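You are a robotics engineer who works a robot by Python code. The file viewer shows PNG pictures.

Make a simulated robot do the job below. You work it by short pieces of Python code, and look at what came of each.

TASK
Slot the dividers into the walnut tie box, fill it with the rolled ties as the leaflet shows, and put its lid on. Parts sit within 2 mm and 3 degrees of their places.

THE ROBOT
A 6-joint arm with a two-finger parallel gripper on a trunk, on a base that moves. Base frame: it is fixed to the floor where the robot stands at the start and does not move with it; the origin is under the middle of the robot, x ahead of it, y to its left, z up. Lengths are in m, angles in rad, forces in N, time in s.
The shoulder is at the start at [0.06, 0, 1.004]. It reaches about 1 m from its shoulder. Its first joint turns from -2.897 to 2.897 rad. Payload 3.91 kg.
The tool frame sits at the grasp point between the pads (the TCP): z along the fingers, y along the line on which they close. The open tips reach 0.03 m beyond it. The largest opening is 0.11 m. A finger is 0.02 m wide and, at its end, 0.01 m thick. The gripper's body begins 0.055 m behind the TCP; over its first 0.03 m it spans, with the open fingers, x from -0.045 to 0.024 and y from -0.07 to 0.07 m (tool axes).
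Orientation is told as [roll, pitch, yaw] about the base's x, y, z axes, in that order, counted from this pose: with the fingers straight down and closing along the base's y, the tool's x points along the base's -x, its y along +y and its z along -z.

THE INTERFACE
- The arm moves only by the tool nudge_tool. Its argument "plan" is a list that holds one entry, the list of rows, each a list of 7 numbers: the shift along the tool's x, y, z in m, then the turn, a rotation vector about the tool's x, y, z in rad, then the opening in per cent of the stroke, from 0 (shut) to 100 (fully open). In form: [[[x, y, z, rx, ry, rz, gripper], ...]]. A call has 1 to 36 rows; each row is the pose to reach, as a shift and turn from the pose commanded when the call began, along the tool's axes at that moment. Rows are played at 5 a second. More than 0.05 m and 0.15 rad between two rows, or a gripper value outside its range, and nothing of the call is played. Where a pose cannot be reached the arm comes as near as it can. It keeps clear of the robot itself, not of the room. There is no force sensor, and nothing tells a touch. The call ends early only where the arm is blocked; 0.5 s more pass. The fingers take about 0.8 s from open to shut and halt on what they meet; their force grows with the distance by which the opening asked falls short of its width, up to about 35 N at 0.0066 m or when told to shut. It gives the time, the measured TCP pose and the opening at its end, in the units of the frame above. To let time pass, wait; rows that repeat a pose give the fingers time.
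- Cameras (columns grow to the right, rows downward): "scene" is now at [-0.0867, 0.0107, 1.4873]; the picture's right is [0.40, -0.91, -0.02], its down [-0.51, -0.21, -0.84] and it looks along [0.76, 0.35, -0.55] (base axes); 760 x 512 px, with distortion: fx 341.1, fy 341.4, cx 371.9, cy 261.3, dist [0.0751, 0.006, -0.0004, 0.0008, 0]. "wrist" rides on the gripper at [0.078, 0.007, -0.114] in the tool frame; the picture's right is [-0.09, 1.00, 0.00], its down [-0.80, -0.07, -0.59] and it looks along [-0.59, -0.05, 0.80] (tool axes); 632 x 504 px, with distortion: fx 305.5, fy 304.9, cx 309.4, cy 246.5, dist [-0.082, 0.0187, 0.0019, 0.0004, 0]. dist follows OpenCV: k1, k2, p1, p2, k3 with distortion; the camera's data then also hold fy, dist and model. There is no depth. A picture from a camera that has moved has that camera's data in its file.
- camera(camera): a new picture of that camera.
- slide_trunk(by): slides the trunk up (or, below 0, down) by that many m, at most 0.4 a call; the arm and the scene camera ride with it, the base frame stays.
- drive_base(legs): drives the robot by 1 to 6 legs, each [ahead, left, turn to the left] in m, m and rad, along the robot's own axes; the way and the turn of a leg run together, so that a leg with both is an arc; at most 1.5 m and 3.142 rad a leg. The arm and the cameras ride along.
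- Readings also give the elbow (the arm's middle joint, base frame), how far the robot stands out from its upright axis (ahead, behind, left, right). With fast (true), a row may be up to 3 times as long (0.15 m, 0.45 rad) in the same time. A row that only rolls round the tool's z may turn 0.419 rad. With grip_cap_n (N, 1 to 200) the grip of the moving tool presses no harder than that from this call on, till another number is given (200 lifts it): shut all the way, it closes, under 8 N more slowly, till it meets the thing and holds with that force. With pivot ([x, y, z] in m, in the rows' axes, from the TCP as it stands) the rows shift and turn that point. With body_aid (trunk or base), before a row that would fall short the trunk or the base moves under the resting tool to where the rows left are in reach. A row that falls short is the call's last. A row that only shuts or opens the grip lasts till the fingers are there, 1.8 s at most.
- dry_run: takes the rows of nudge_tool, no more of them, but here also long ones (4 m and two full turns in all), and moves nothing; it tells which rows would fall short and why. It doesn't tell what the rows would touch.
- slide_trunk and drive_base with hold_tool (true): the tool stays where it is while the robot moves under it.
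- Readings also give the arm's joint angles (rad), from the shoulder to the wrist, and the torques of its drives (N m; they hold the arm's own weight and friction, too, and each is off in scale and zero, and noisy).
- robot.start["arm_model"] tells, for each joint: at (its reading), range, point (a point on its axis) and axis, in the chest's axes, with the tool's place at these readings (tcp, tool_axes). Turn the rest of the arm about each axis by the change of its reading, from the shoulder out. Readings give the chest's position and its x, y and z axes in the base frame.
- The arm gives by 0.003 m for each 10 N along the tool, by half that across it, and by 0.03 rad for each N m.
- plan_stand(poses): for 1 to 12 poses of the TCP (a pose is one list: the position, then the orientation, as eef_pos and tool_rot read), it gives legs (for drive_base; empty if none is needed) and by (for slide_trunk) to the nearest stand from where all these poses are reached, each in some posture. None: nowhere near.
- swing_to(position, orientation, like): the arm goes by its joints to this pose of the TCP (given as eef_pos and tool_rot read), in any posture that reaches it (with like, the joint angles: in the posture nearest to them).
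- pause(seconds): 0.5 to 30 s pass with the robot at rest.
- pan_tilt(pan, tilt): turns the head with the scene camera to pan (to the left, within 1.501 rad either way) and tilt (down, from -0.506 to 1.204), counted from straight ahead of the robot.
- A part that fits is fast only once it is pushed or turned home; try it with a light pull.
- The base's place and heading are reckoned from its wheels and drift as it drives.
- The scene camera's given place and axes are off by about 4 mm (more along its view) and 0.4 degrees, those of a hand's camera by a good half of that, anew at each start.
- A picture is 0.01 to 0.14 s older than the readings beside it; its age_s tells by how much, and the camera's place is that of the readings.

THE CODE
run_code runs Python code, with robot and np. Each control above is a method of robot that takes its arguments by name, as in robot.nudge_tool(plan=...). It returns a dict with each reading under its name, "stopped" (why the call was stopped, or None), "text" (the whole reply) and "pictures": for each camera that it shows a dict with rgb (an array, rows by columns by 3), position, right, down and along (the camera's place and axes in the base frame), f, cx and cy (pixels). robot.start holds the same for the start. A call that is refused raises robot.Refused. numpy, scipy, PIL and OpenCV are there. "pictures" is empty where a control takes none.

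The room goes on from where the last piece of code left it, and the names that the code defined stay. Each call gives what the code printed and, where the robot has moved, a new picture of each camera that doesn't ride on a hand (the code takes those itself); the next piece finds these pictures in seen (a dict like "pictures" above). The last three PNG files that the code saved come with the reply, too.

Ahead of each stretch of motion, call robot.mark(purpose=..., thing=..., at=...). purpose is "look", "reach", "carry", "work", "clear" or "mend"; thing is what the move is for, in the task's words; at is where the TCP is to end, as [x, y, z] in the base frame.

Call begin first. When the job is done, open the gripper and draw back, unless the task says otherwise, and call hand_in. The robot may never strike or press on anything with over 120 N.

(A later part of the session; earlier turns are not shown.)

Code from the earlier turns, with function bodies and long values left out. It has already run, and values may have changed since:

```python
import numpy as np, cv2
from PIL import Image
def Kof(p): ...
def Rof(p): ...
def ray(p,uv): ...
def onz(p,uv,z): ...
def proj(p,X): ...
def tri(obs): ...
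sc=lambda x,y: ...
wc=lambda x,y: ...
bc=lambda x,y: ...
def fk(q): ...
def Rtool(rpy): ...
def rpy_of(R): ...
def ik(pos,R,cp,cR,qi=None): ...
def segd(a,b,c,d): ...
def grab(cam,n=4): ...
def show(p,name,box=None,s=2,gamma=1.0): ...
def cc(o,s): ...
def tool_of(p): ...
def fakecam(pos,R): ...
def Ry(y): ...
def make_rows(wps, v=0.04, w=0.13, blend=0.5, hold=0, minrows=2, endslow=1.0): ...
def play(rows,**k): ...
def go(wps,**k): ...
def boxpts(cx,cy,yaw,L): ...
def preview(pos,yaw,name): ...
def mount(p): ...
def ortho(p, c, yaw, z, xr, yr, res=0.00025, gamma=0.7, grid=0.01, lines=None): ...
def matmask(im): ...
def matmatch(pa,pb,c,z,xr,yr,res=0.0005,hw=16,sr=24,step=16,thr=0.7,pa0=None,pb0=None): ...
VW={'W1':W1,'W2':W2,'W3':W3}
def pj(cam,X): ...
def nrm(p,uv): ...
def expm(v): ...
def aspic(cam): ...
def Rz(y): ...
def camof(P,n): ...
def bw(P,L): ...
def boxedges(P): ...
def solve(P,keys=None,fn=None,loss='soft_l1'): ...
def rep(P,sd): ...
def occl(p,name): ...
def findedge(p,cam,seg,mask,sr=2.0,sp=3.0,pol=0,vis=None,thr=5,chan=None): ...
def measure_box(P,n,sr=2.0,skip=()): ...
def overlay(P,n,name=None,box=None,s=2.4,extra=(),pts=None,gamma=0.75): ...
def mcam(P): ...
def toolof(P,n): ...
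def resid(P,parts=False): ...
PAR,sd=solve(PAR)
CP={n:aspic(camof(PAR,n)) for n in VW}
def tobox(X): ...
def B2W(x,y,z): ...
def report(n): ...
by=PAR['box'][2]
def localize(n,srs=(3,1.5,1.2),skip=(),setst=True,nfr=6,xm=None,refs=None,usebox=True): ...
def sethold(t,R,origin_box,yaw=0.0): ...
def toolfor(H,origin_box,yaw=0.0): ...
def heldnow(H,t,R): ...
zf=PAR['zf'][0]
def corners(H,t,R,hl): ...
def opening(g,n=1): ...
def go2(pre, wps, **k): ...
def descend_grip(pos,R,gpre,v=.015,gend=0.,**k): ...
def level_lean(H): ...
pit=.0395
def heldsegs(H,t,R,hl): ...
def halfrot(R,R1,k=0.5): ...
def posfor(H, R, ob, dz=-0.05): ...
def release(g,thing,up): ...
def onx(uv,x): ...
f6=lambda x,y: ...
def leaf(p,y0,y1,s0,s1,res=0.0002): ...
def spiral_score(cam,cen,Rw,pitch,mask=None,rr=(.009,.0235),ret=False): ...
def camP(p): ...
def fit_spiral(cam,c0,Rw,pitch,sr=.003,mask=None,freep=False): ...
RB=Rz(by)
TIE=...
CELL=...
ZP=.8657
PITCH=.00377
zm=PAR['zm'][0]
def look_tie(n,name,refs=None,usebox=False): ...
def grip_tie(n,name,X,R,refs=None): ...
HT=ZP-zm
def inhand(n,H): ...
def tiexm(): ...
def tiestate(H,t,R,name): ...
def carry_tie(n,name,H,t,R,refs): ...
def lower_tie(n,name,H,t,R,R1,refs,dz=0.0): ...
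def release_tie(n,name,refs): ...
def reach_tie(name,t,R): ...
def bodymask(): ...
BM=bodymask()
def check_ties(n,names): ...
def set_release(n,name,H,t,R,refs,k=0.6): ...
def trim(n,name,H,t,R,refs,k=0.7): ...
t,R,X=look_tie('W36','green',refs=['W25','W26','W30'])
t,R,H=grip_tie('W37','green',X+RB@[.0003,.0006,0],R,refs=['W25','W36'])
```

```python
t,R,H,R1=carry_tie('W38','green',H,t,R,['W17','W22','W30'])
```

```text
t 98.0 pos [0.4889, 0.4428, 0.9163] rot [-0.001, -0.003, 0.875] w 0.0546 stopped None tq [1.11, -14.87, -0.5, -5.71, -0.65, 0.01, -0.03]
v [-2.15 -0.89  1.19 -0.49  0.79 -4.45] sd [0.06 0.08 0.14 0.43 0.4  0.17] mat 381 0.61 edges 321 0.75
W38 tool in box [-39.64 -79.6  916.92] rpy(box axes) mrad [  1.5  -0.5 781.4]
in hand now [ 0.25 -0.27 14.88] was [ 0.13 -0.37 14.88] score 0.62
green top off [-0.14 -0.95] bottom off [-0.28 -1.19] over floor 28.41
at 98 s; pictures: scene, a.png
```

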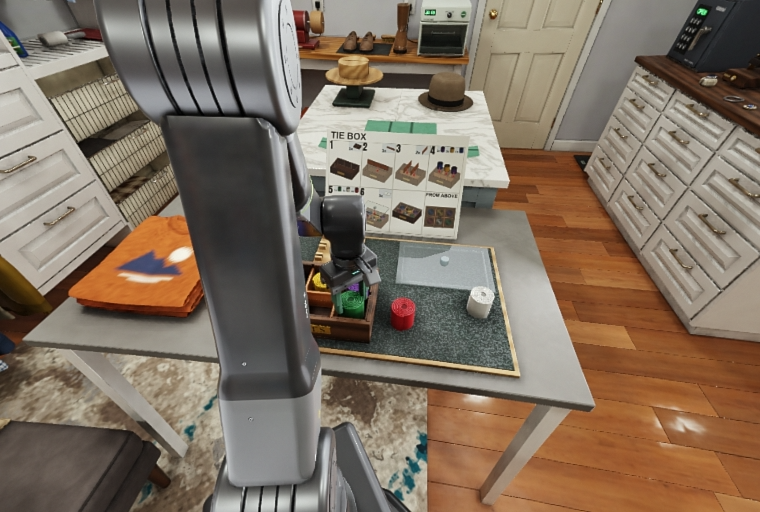

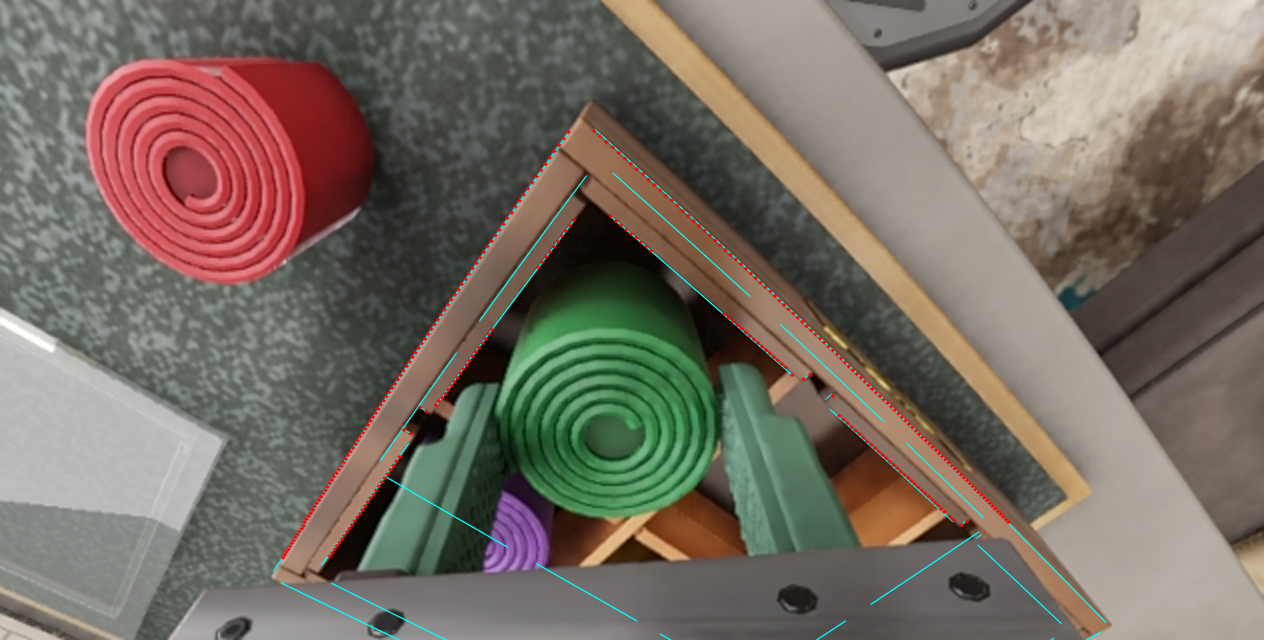

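```python
def lower_tie(n,name,H,t,R,R1,refs,dz=-.0003,k=0.65):
    cx,cy=CELL[name];Rn=R
    tg=posfor(H,Rn,(cx,cy,zf+dz),-HT);tg[:2]=t[:2]+k*(tg[:2]-t[:2])
    r=go([(tg+[0,0,.008],Rn,0,.015),(tg,Rn,0,.007)])
    t,R=localize(n,refs=refs,xm=tiexm(),skip=('fx','fy'));H=inhand(n,H);tiestate(H,t,R,name)
    overlay(PAR,n,'a.png',s=2,pts=np.vstack([x[4] for x in VW[n]['me']]))
    return t,R,H
t,R,H=lower_tie('W39','green',H,t,R,R1,['W38'])
```

```text
t 99.4 pos [0.489, 0.4444, 0.8892] rot [-0.001, -0.001, 0.875] w 0.0546 stopped None tq [0.2, -15.04, -0.49, -4.01, -0.33, 0.15, -0.01]
v [-0.19  0.14 -0.56  0.5   2.71 -4.02] sd [0.04 0.06 0.12 0.41 0.35 0.14] mat 307 0.26 edges 292 0.66
W39 tool in box [-38.71 -78.91 889.13] rpy(box axes) mrad [  2.4  -0.3 781.2]
in hand now [ 0.21 -0.23 14.88] was [ 0.25 -0.27 14.88] score 0.6
green top off [ 0.78 -0.19] bottom off [ 0.6  -0.41] over floor 0.63
at 99 s; pictures: scene, a.png
```

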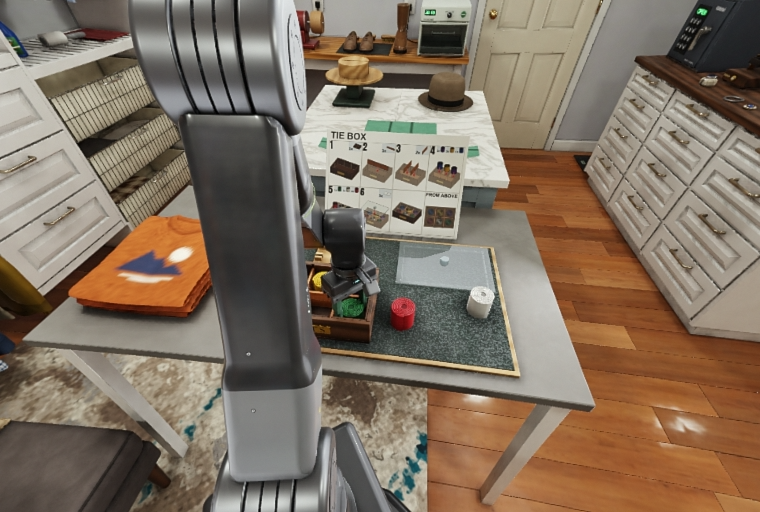

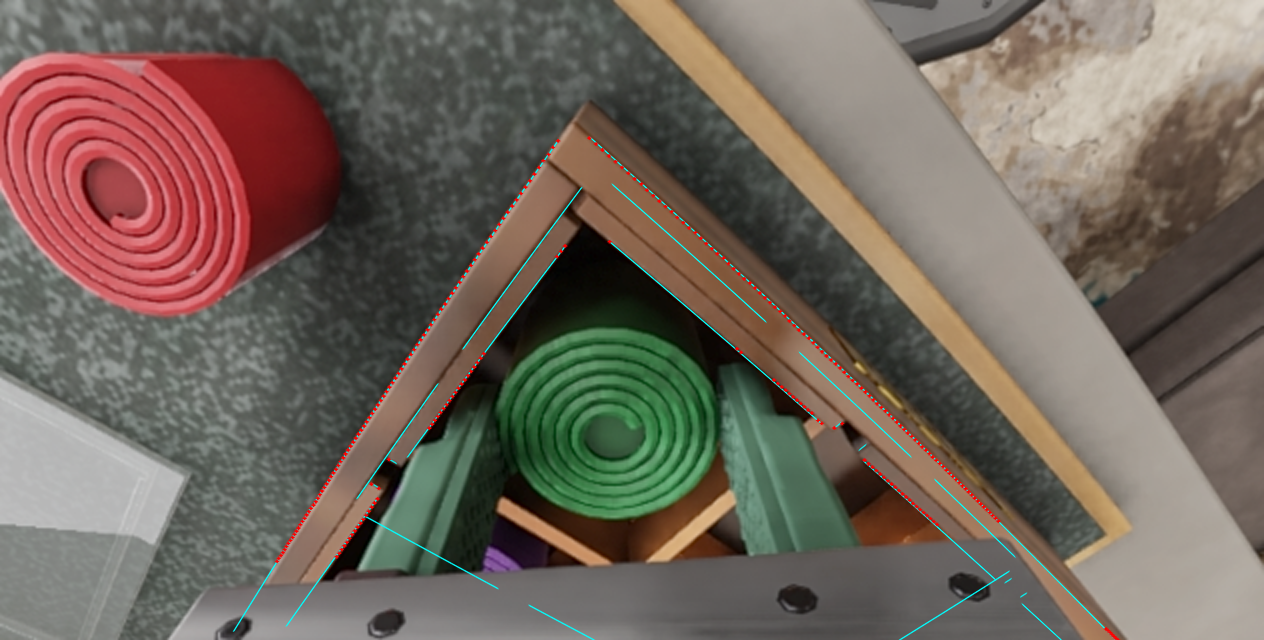

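```python
t,R=release_tie('W40','green',['W38'])
r=reach_tie('white',t,R)
t,R,X=look_tie('W41','white',refs=['W25','W30','W36'])
```

```text
t 100.2 pos [0.4889, 0.444, 0.8883] rot [-0.001, -0.001, 0.875] w 0.0589 stopped None tq [0.75, -15.39, -0.49, -5.15, -0.63, 0.04, 0.04]
v [-0.93  0.11  0.73  0.1   1.49 -1.89] sd [0.04 0.06 0.12 0.4  0.35 0.15] mat 302 0.26 edges 256 0.66
W40 tool in box [-39.31 -78.92 888.43] rpy(box axes) mrad [  1.9  -0.2 781.2]
   green off [ 0.85 -0.02] score 0.61
t 104.1 pos [0.6033, 0.1526, 0.9078] rot [-0.003, 0.002, 0.876] w 0.0767 stopped None tq [1.04, -23.87, -0.53, -7.61, -0.77, -0.03, -0.04]
v [-1.91  1.8  -1.47  0.3   2.5   1.02] sd [0.19 0.11 0.11 0.54 0.83 0.21] mat 506 0.13 edges 0 None
W41 tool in box [  47.65 -379.01  906.32] rpy(box axes) mrad [  1.7   2.4 786.2]
white at [  48.07 -380.37  865.7 ] score 0.65 free pitch 3.775 in tool [ 0.57 -1.33 40.62]
at 104 s; pictures: scene, a.png
```

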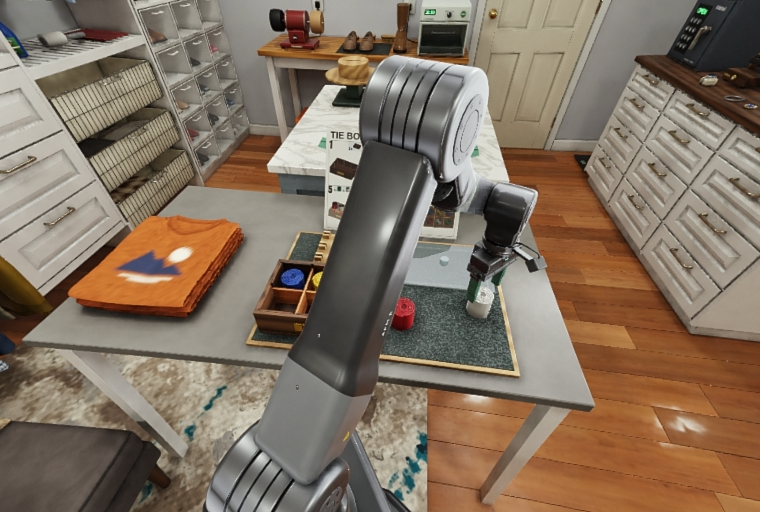

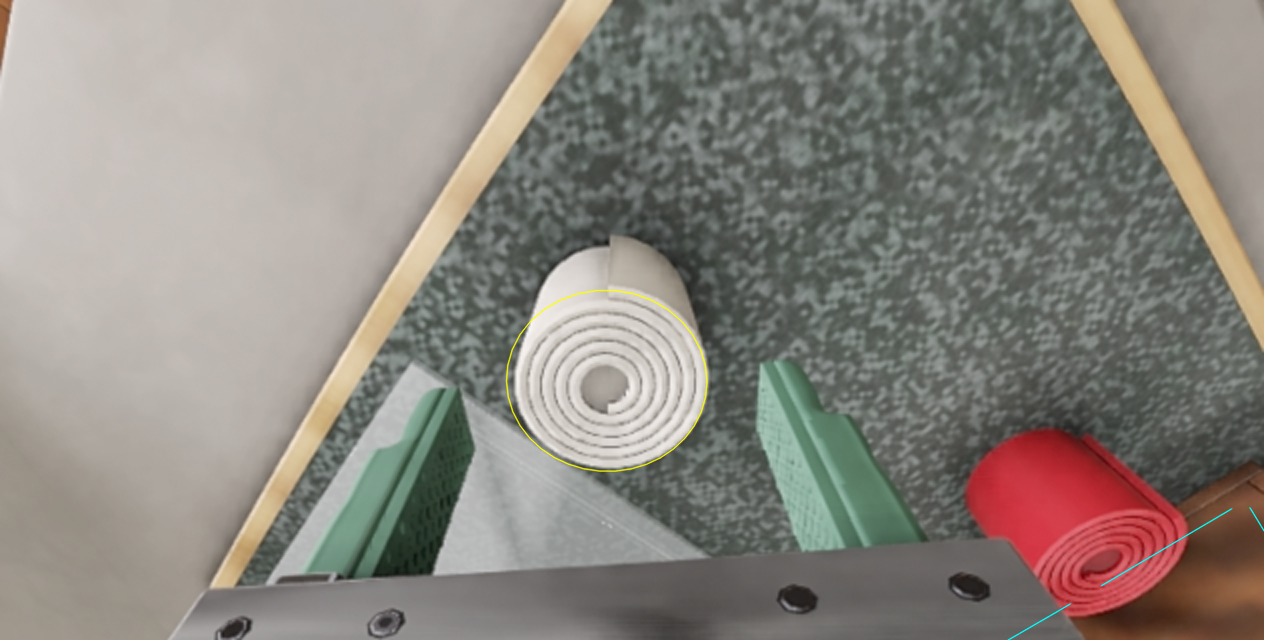

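```python
t,R,H=grip_tie('W42','white',X+RB@[0,.0006,0],R,refs=['W30','W41'])
```

```text
t 106.2 pos [0.6053, 0.1528, 0.8812] rot [0.002, -0.003, 0.876] w 0.055 stopped None tq [0.86, -23.81, -0.6, -7.47, -0.81, 0.09, -0.01]
v [-1.72  0.06  0.13 -0.29  0.77  0.32] sd [0.12 0.08 0.08 0.43 0.58 0.16] mat 669 0.11 edges 0 None
W42 tool in box [  49.17 -379.48  880.72] rpy(box axes) mrad [  5.5  -0.3 786.2]
white at [  48.12 -380.76  865.7 ] score 0.63 free pitch 3.77 in tool [ 1.65 -0.24 15.02]
at 106 s; pictures: scene, a.png
```

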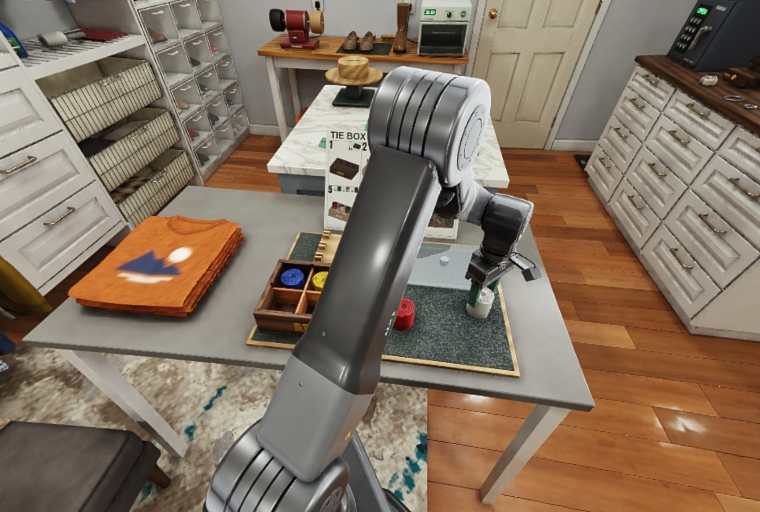

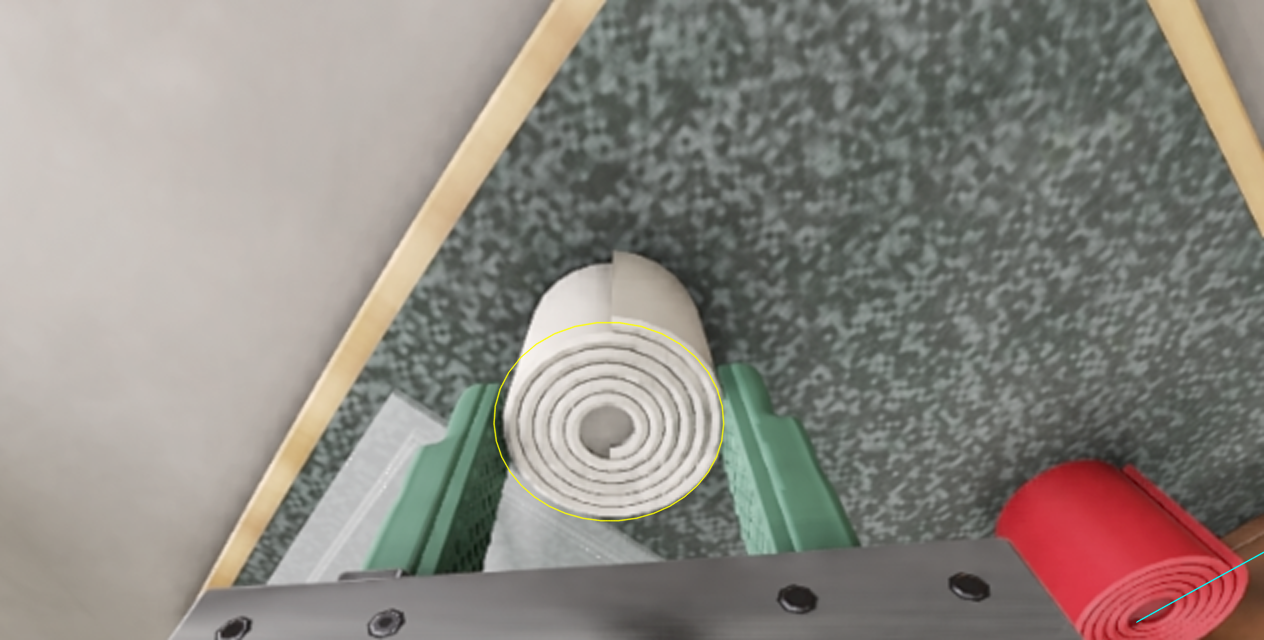

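```python
t,R,H,R1=carry_tie('W43','white',H,t,R,['W17','W38']);check_ties('W43',['green','purple'])
```

```text
t 110.8 pos [0.4822, 0.5225, 0.9172] rot [-0.005, -0.001, 0.876] w 0.0544 stopped None tq [0.81, -14.98, -0.48, -5.75, -0.69, 0.0, 0.03]
v [-0.49  0.56 -0.31  1.    2.85 -4.73] sd [0.08 0.12 0.14 0.57 0.58 0.23] mat 30 0.35 edges 498 0.58
W43 tool in box [-38.59   0.19 917.09] rpy(box axes) mrad [  0.9  -1.5 780.6]
in hand now [ 1.71 -0.07 15.02] was [ 1.65 -0.24 15.02] score 0.62
white top off [-0.25 -1.04] bottom off [-0.03 -1.17] over floor 28.45
   green off [ 1.14 -0.39] score 0.63
   purple off [0.59 0.05] score 0.62
at 111 s; pictures: scene, a.png
```

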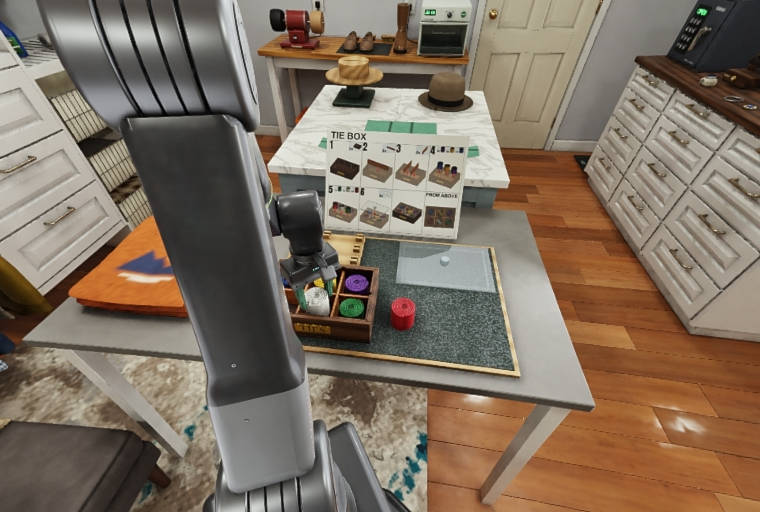

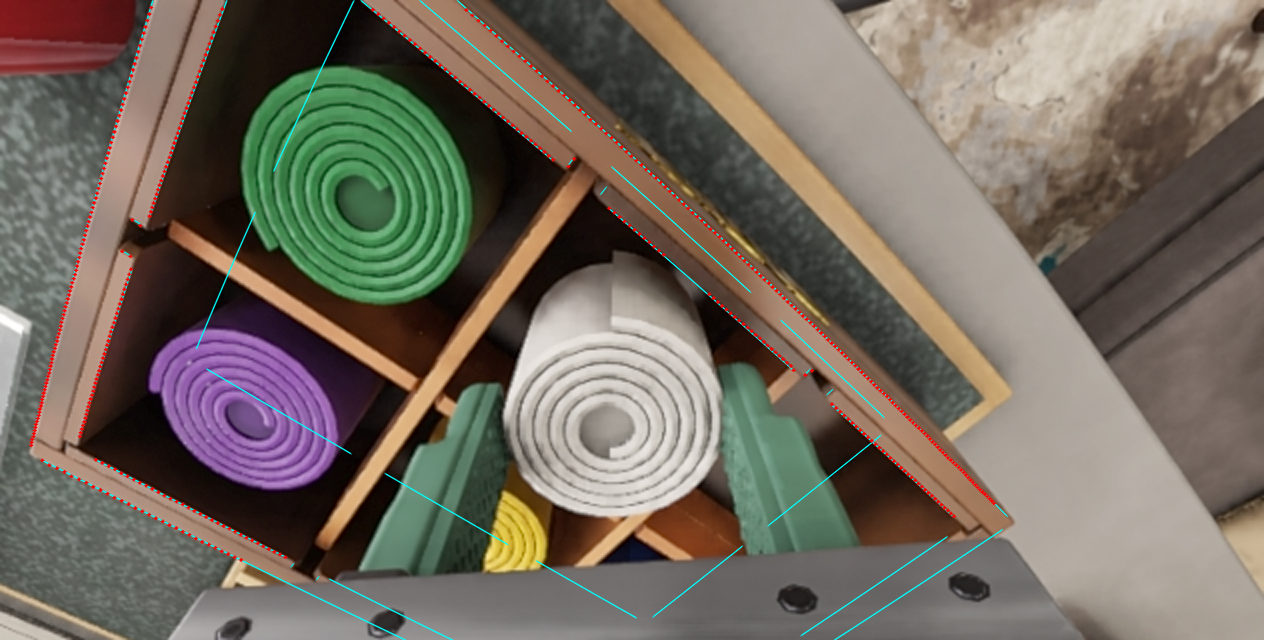

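```python
CELL['white']=(-pit-.0005,0)
t,R,H=lower_tie('W44','white',H,t,R,R1,['W43'],dz=0.0)
CELL['white']=(-pit,0);tiestate(H,t,R,'white')
```

```text
t 111.9 pos [0.4809, 0.5225, 0.8886] rot [-0.007, -0.001, 0.876] w 0.0544 stopped None tq [0.09, -14.9, -0.6, -4.54, -0.16, -0.05, -0.06]
v [-0.92  1.06  0.07 -0.88  2.21 -4.1 ] sd [0.03 0.13 0.1  0.76 0.31 0.21] mat 73 0.1 edges 387 0.72
W44 tool in box [-39.14   0.56 889.27] rpy(box axes) mrad [ -2.5   1.4 781.1]
in hand now [ 1.69 -0.14 15.02] was [ 1.71 -0.07 15.02] score 0.62
white top off [-0.23 -0.77] bottom off [ 0.01 -1.14] over floor 0.64
white top off [-0.73 -0.77] bottom off [-0.49 -1.14] over floor 0.64
at 112 s; pictures: scene, a.png
```

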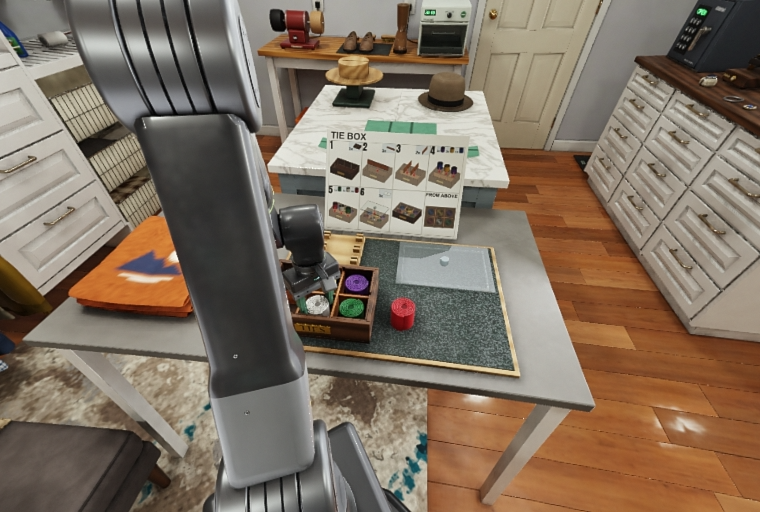

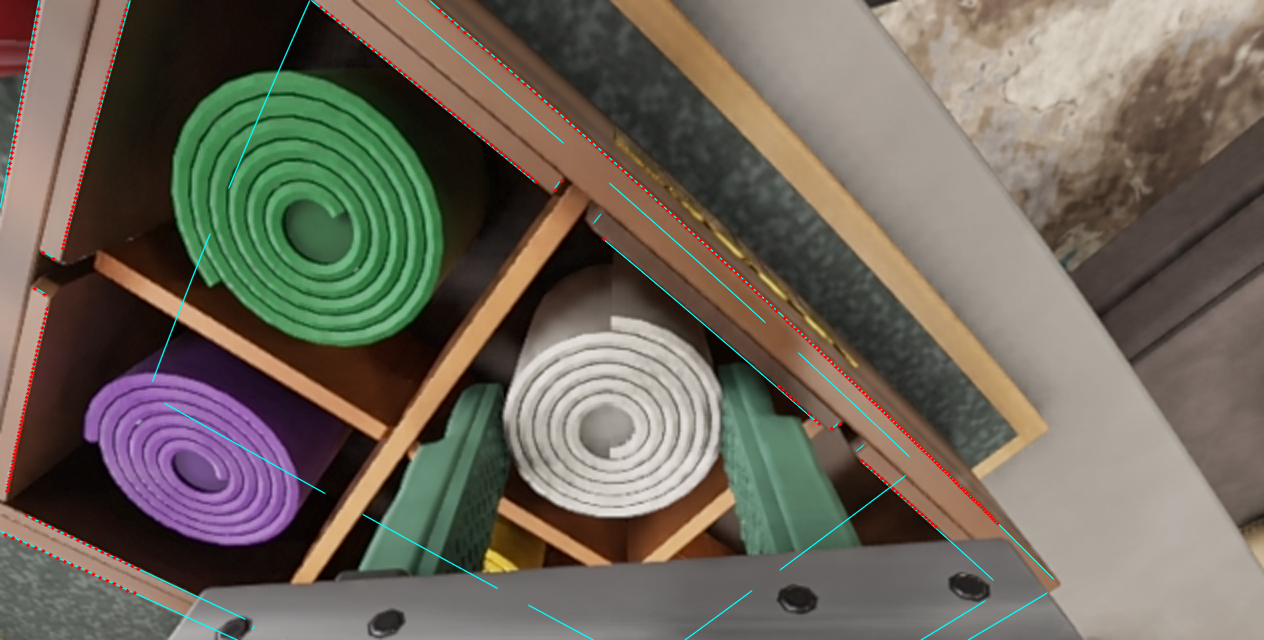

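```python
play([[float(x) for x in R.T@(RB@[.0004,.0005,.0003])]+[0,0,0,0.]])
t,R=localize('W45',refs=['W43'],xm=tiexm(),skip=('fx','fy'));H=inhand('W45',H);tiestate(H,t,R,'white');check_ties('W45',['green','purple'])
```

```text
t 112.5 pos [0.4808, 0.5229, 0.8891] rot [-0.005, 0.0, 0.876] w 0.0544 stopped None tq [0.15, -14.85, -0.55, -5.3, -0.41, -0.17, 0.05]
v [-0.87  2.    0.6  -0.9   2.7  -5.17] sd [0.03 0.13 0.1  0.78 0.31 0.21] mat 73 0.1 edges 380 0.69
W45 tool in box [-38.82   1.3  889.26] rpy(box axes) mrad [ -0.8   1.8 781.8]
in hand now [ 1.68 -0.14 15.02] was [ 1.69 -0.14 15.02] score 0.62
white top off [-0.43 -0.01] bottom off [-0.27 -0.34] over floor 0.62
   green off [ 1.15 -0.34] score 0.6
   purple off [0.61 0.1 ] score 0.61
at 113 s; pictures: scene
```

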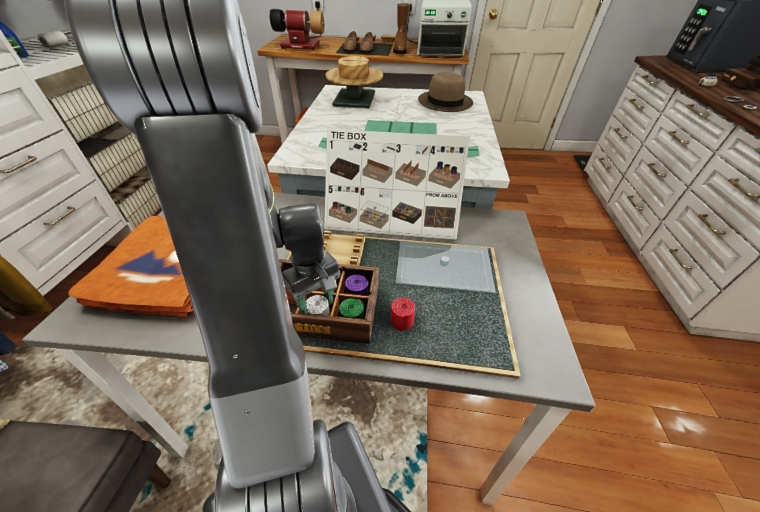

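```python
t,R=release_tie('W46','white',['W43'])
Xg,s,_=fit_spiral(camP(CP['W38']),B2W(*TIE['red'],ZP),RB,PITCH,sr=.004);print(tobox(Xg),s);TIE['red']=tuple(tobox(Xg)[:2])
r=reach_tie('red',t,R)
t,R,X=look_tie('W47','red',refs=['W30','W38','W41'])
```

```text
t 113.3 pos [0.4817, 0.5235, 0.889] rot [-0.005, 0.0, 0.876] w 0.0598 stopped None tq [0.62, -15.55, -0.54, -5.49, -0.63, 0.13, 0.01]
v [-0.22 -0.72  0.82  1.33  2.48 -2.67] sd [0.03 0.13 0.11 0.8  0.32 0.22] mat 73 0.41 edges 365 0.67
W46 tool in box [-39.27   0.77 888.88] rpy(box axes) mrad [  1.2   1.6 783.3]
   white off [-0.14  0.33] score 0.63
[-0.0149 -0.1979  0.8657] 0.6338136766633975
t 116.8 pos [0.524, 0.3289, 0.9079] rot [-0.003, 0.0, 0.876] w 0.0765 stopped None tq [0.65, -16.57, -0.49, -6.34, -0.68, 0.12, 0.01]
v [ 0.25  0.42 -0.54  0.93  0.68 -0.32] sd [0.11 0.12 0.06 0.53 0.53 0.16] mat 658 0.21 edges 0 None
W47 tool in box [ -15.03 -197.16  906.93] rpy(box axes) mrad [  1.6   0.2 786.5]
red at [ -14.9  -197.89  865.7 ] score 0.66 free pitch 3.797 in tool [ 0.41 -0.67 41.23]
at 117 s; pictures: scene, a.png
```

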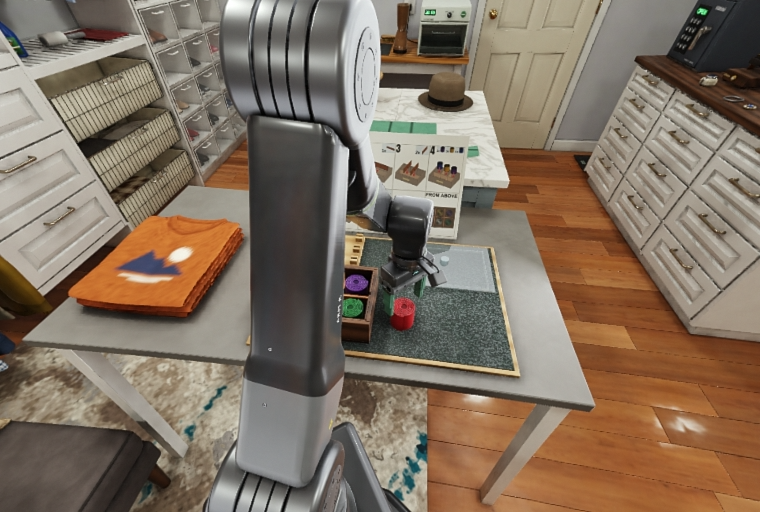

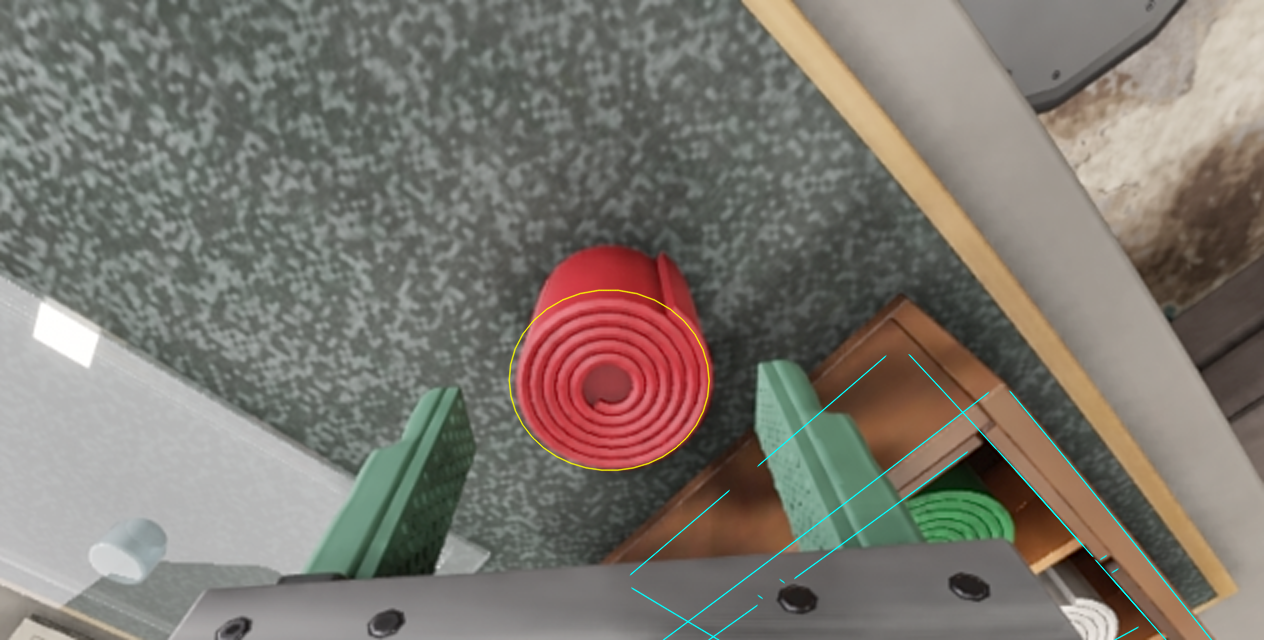

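```python
t,R,H=grip_tie('W48','red',X+RB@[0,.0003,0],R,refs=['W38','W47'])
```

```text
t 118.9 pos [0.5253, 0.3273, 0.8818] rot [-0.007, -0.001, 0.876] w 0.0547 stopped None tq [1.47, -16.81, -0.49, -5.45, -0.65, 0.15, -0.06]
v [-0.75  0.39 -1.7   0.61  2.49 -1.12] sd [0.1  0.11 0.06 0.55 0.54 0.17] mat 526 0.15 edges 0 None
W48 tool in box [ -14.59 -197.8   881.33] rpy(box axes) mrad [ -1.2  -0.4 786.3]
red at [ -14.15 -197.75  865.7 ] score 0.65 free pitch 3.786 in tool [-0.34 -0.26 15.63]
at 119 s; pictures: scene, a.png
```

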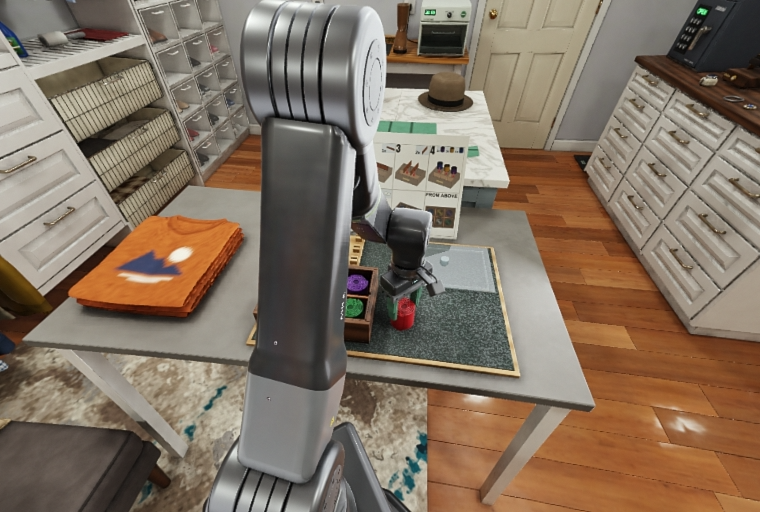

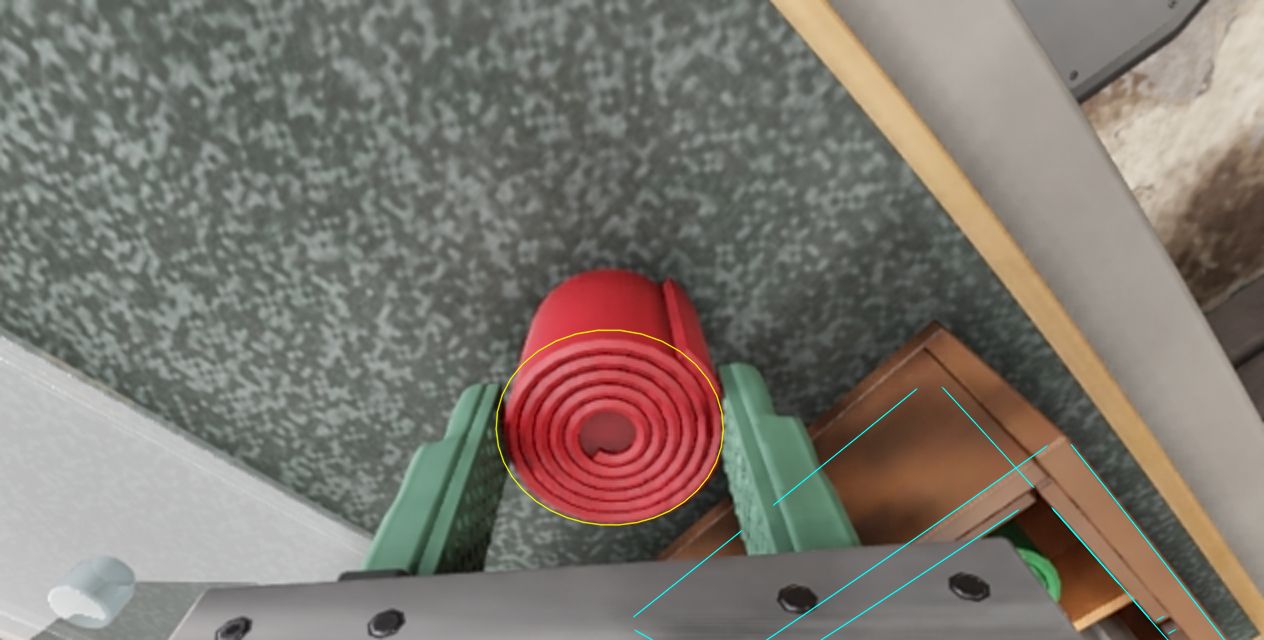

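```python
t,R,H,R1=carry_tie('W49','red',H,t,R,['W43','W17']);check_ties('W49',['white','yellow','green'])
```

```text
t 122.8 pos [0.4741, 0.6016, 0.9164] rot [-0.005, -0.001, 0.876] w 0.0547 stopped None tq [0.59, -16.48, -0.56, -6.03, -0.72, 0.02, 0.04]
v [ 0.02 -0.2  -0.46  1.48  1.28  0.08] sd [0.12 0.21 0.17 0.96 0.86 0.39] mat 4 0.27 edges 284 0.53
W49 tool in box [-39.6   78.87 917.38] rpy(box axes) mrad [ -2.9   0.9 784.3]
in hand now [-0.33 -0.15 15.63] was [-0.34 -0.26 15.63] score 0.65
red top off [ 0.26 -0.04] bottom off [ 0.28 -0.16] over floor 28.13
   white off [-0.04 -0.35] score 0.62
   yellow off [-0.63  0.54] score 0.65
   green off [ 1.17 -0.28] score 0.54
at 123 s; pictures: scene, a.png
```

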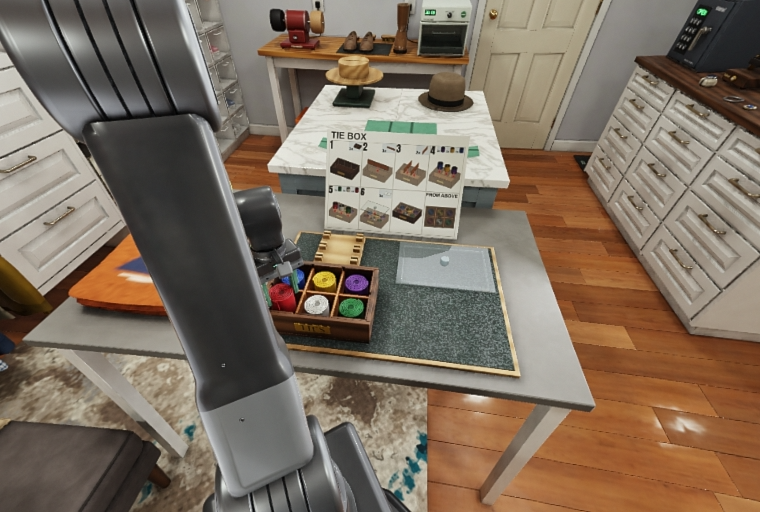

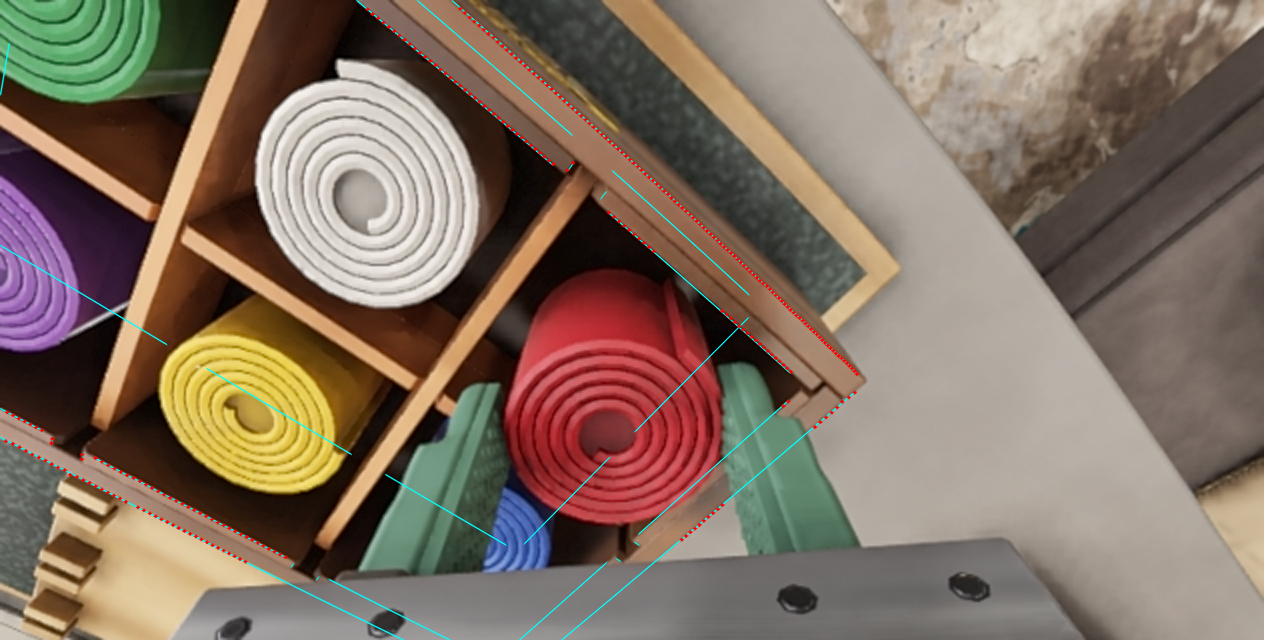

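```python
t,R,H=lower_tie('W50','red',H,t,R,R1,['W49'],dz=0.0003)
```

```text
t 124.3 pos [0.4741, 0.6017, 0.8903] rot [-0.005, 0.001, 0.876] w 0.0547 stopped None tq [1.11, -16.7, -0.59, -5.55, -0.55, -0.02, -0.05]
v [-0.47 -0.1  -0.27 -1.9   1.66 -0.63] sd [0.1  0.21 0.17 1.19 0.96 0.42] mat 0 None edges 236 0.51
W50 tool in box [-39.6   78.16 891.1 ] rpy(box axes) mrad [ -3.6   1.9 785. ]
in hand now [-0.34 -0.19 15.63] was [-0.33 -0.15 15.63] score 0.64
red top off [ 0.29 -0.8 ] bottom off [ 0.29 -0.98] over floor 1.86
at 124 s; pictures: scene, a.png
```

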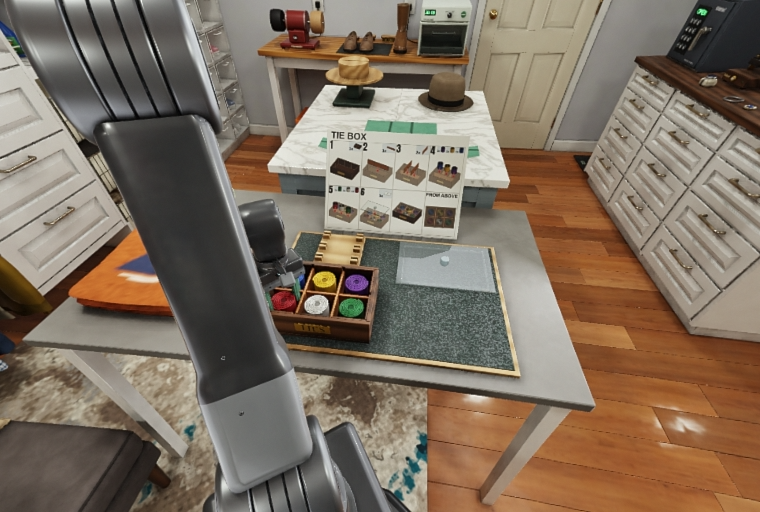

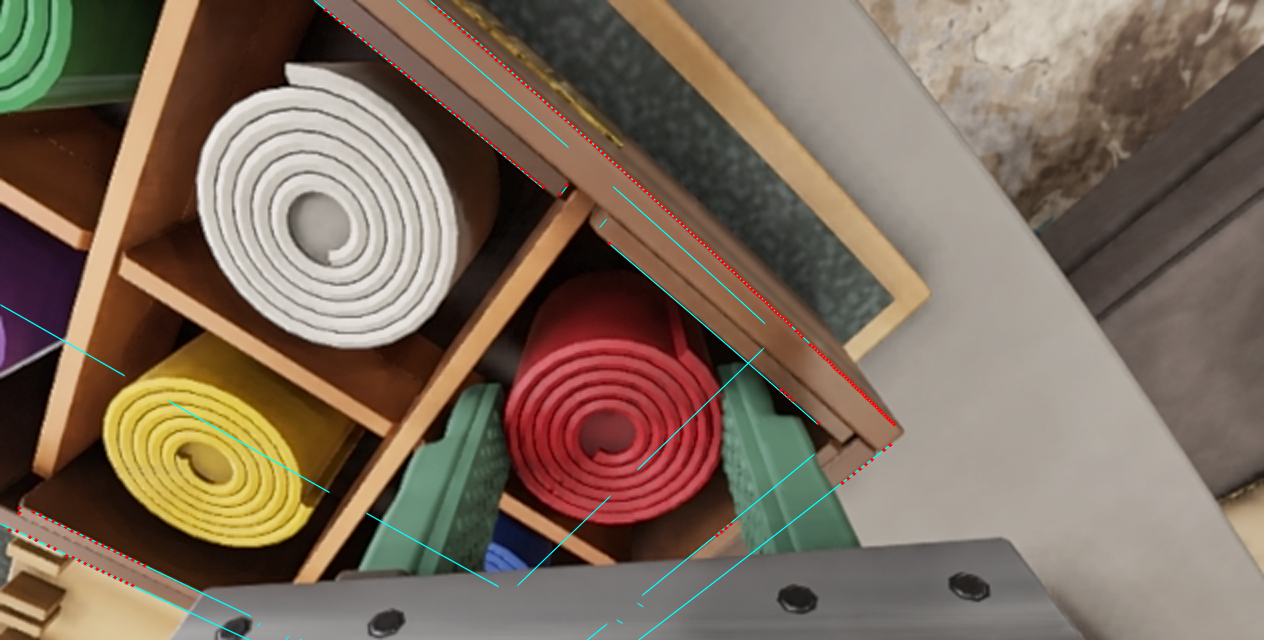

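```python
check_ties('W50',['white','yellow'])
for n in('W49','W50'):
  for nm in('white','yellow'):
    X_,s,pp=fit_spiral(camP(CP[n]),B2W(*CELL[nm],zf+HT),RB,PITCH,sr=.002,mask=BM,freep=True);print(n,nm,round(pp*1e3,3))
```

```text
white off [ 0.02 -0.29] score 0.59
   yellow off [-0.51  0.62] score 0.64
W49 white 3.78
W49 yellow 3.789
W50 white 3.775
W50 yellow 3.788
at 124 s; pictures: none, as the robot has not moved
```

```python
play([[float(x) for x in R.T@(RB@[-.0002,.0006,-.0014])]+[0,0,0,0.]])
t,R=localize('W51',refs=[],xm=tiexm(),skip=('fx','fy'));H=inhand('W51',H);tiestate(H,t,R,'red');check_ties('W51',['white','yellow'])
# lid: rectified views from the pictures already taken
ims=[ortho(CP[n],PAR['box'][:2],by,zm+.008,(.07,.30),(-.44,-.13),0.00045,1.3,grid=0.02) for n in('W20','W22','W30','W47')]
Image.fromarray(np.vstack([np.hstack(ims[:2]),np.hstack(ims[2:])])).save('a.png')
show(CP['W20'],'b.png',(100,60,300,180),7,1.4)
show(CP['W23'],'c.png',(0,100,160,300),6,1.4)
```

```text
t 124.8 pos [0.4737, 0.6028, 0.8893] rot [-0.005, 0.001, 0.876] w 0.0547 stopped None tq [0.81, -17.22, -0.46, -5.37, -0.58, 0.01, -0.01]
v [ 0.75  0.1  -0.23 -0.69  1.37 -0.42] sd [0.1  0.19 0.17 1.06 0.93 0.41] mat 0 None edges 235 0.5
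W51 tool in box [-39.6   79.42 889.81] rpy(box axes) mrad [ -3.7   2.4 785. ]
in hand now [-0.34 -0.2  15.63] was [-0.34 -0.19 15.63] score 0.64
red top off [0.3  0.45] bottom off [0.29 0.25] over floor 0.56
   white off [ 0.04 -0.37] score 0.58
   yellow off [-0.51  0.56] score 0.64
at 125 s; pictures: scene, a.png, b.png, c.png
```

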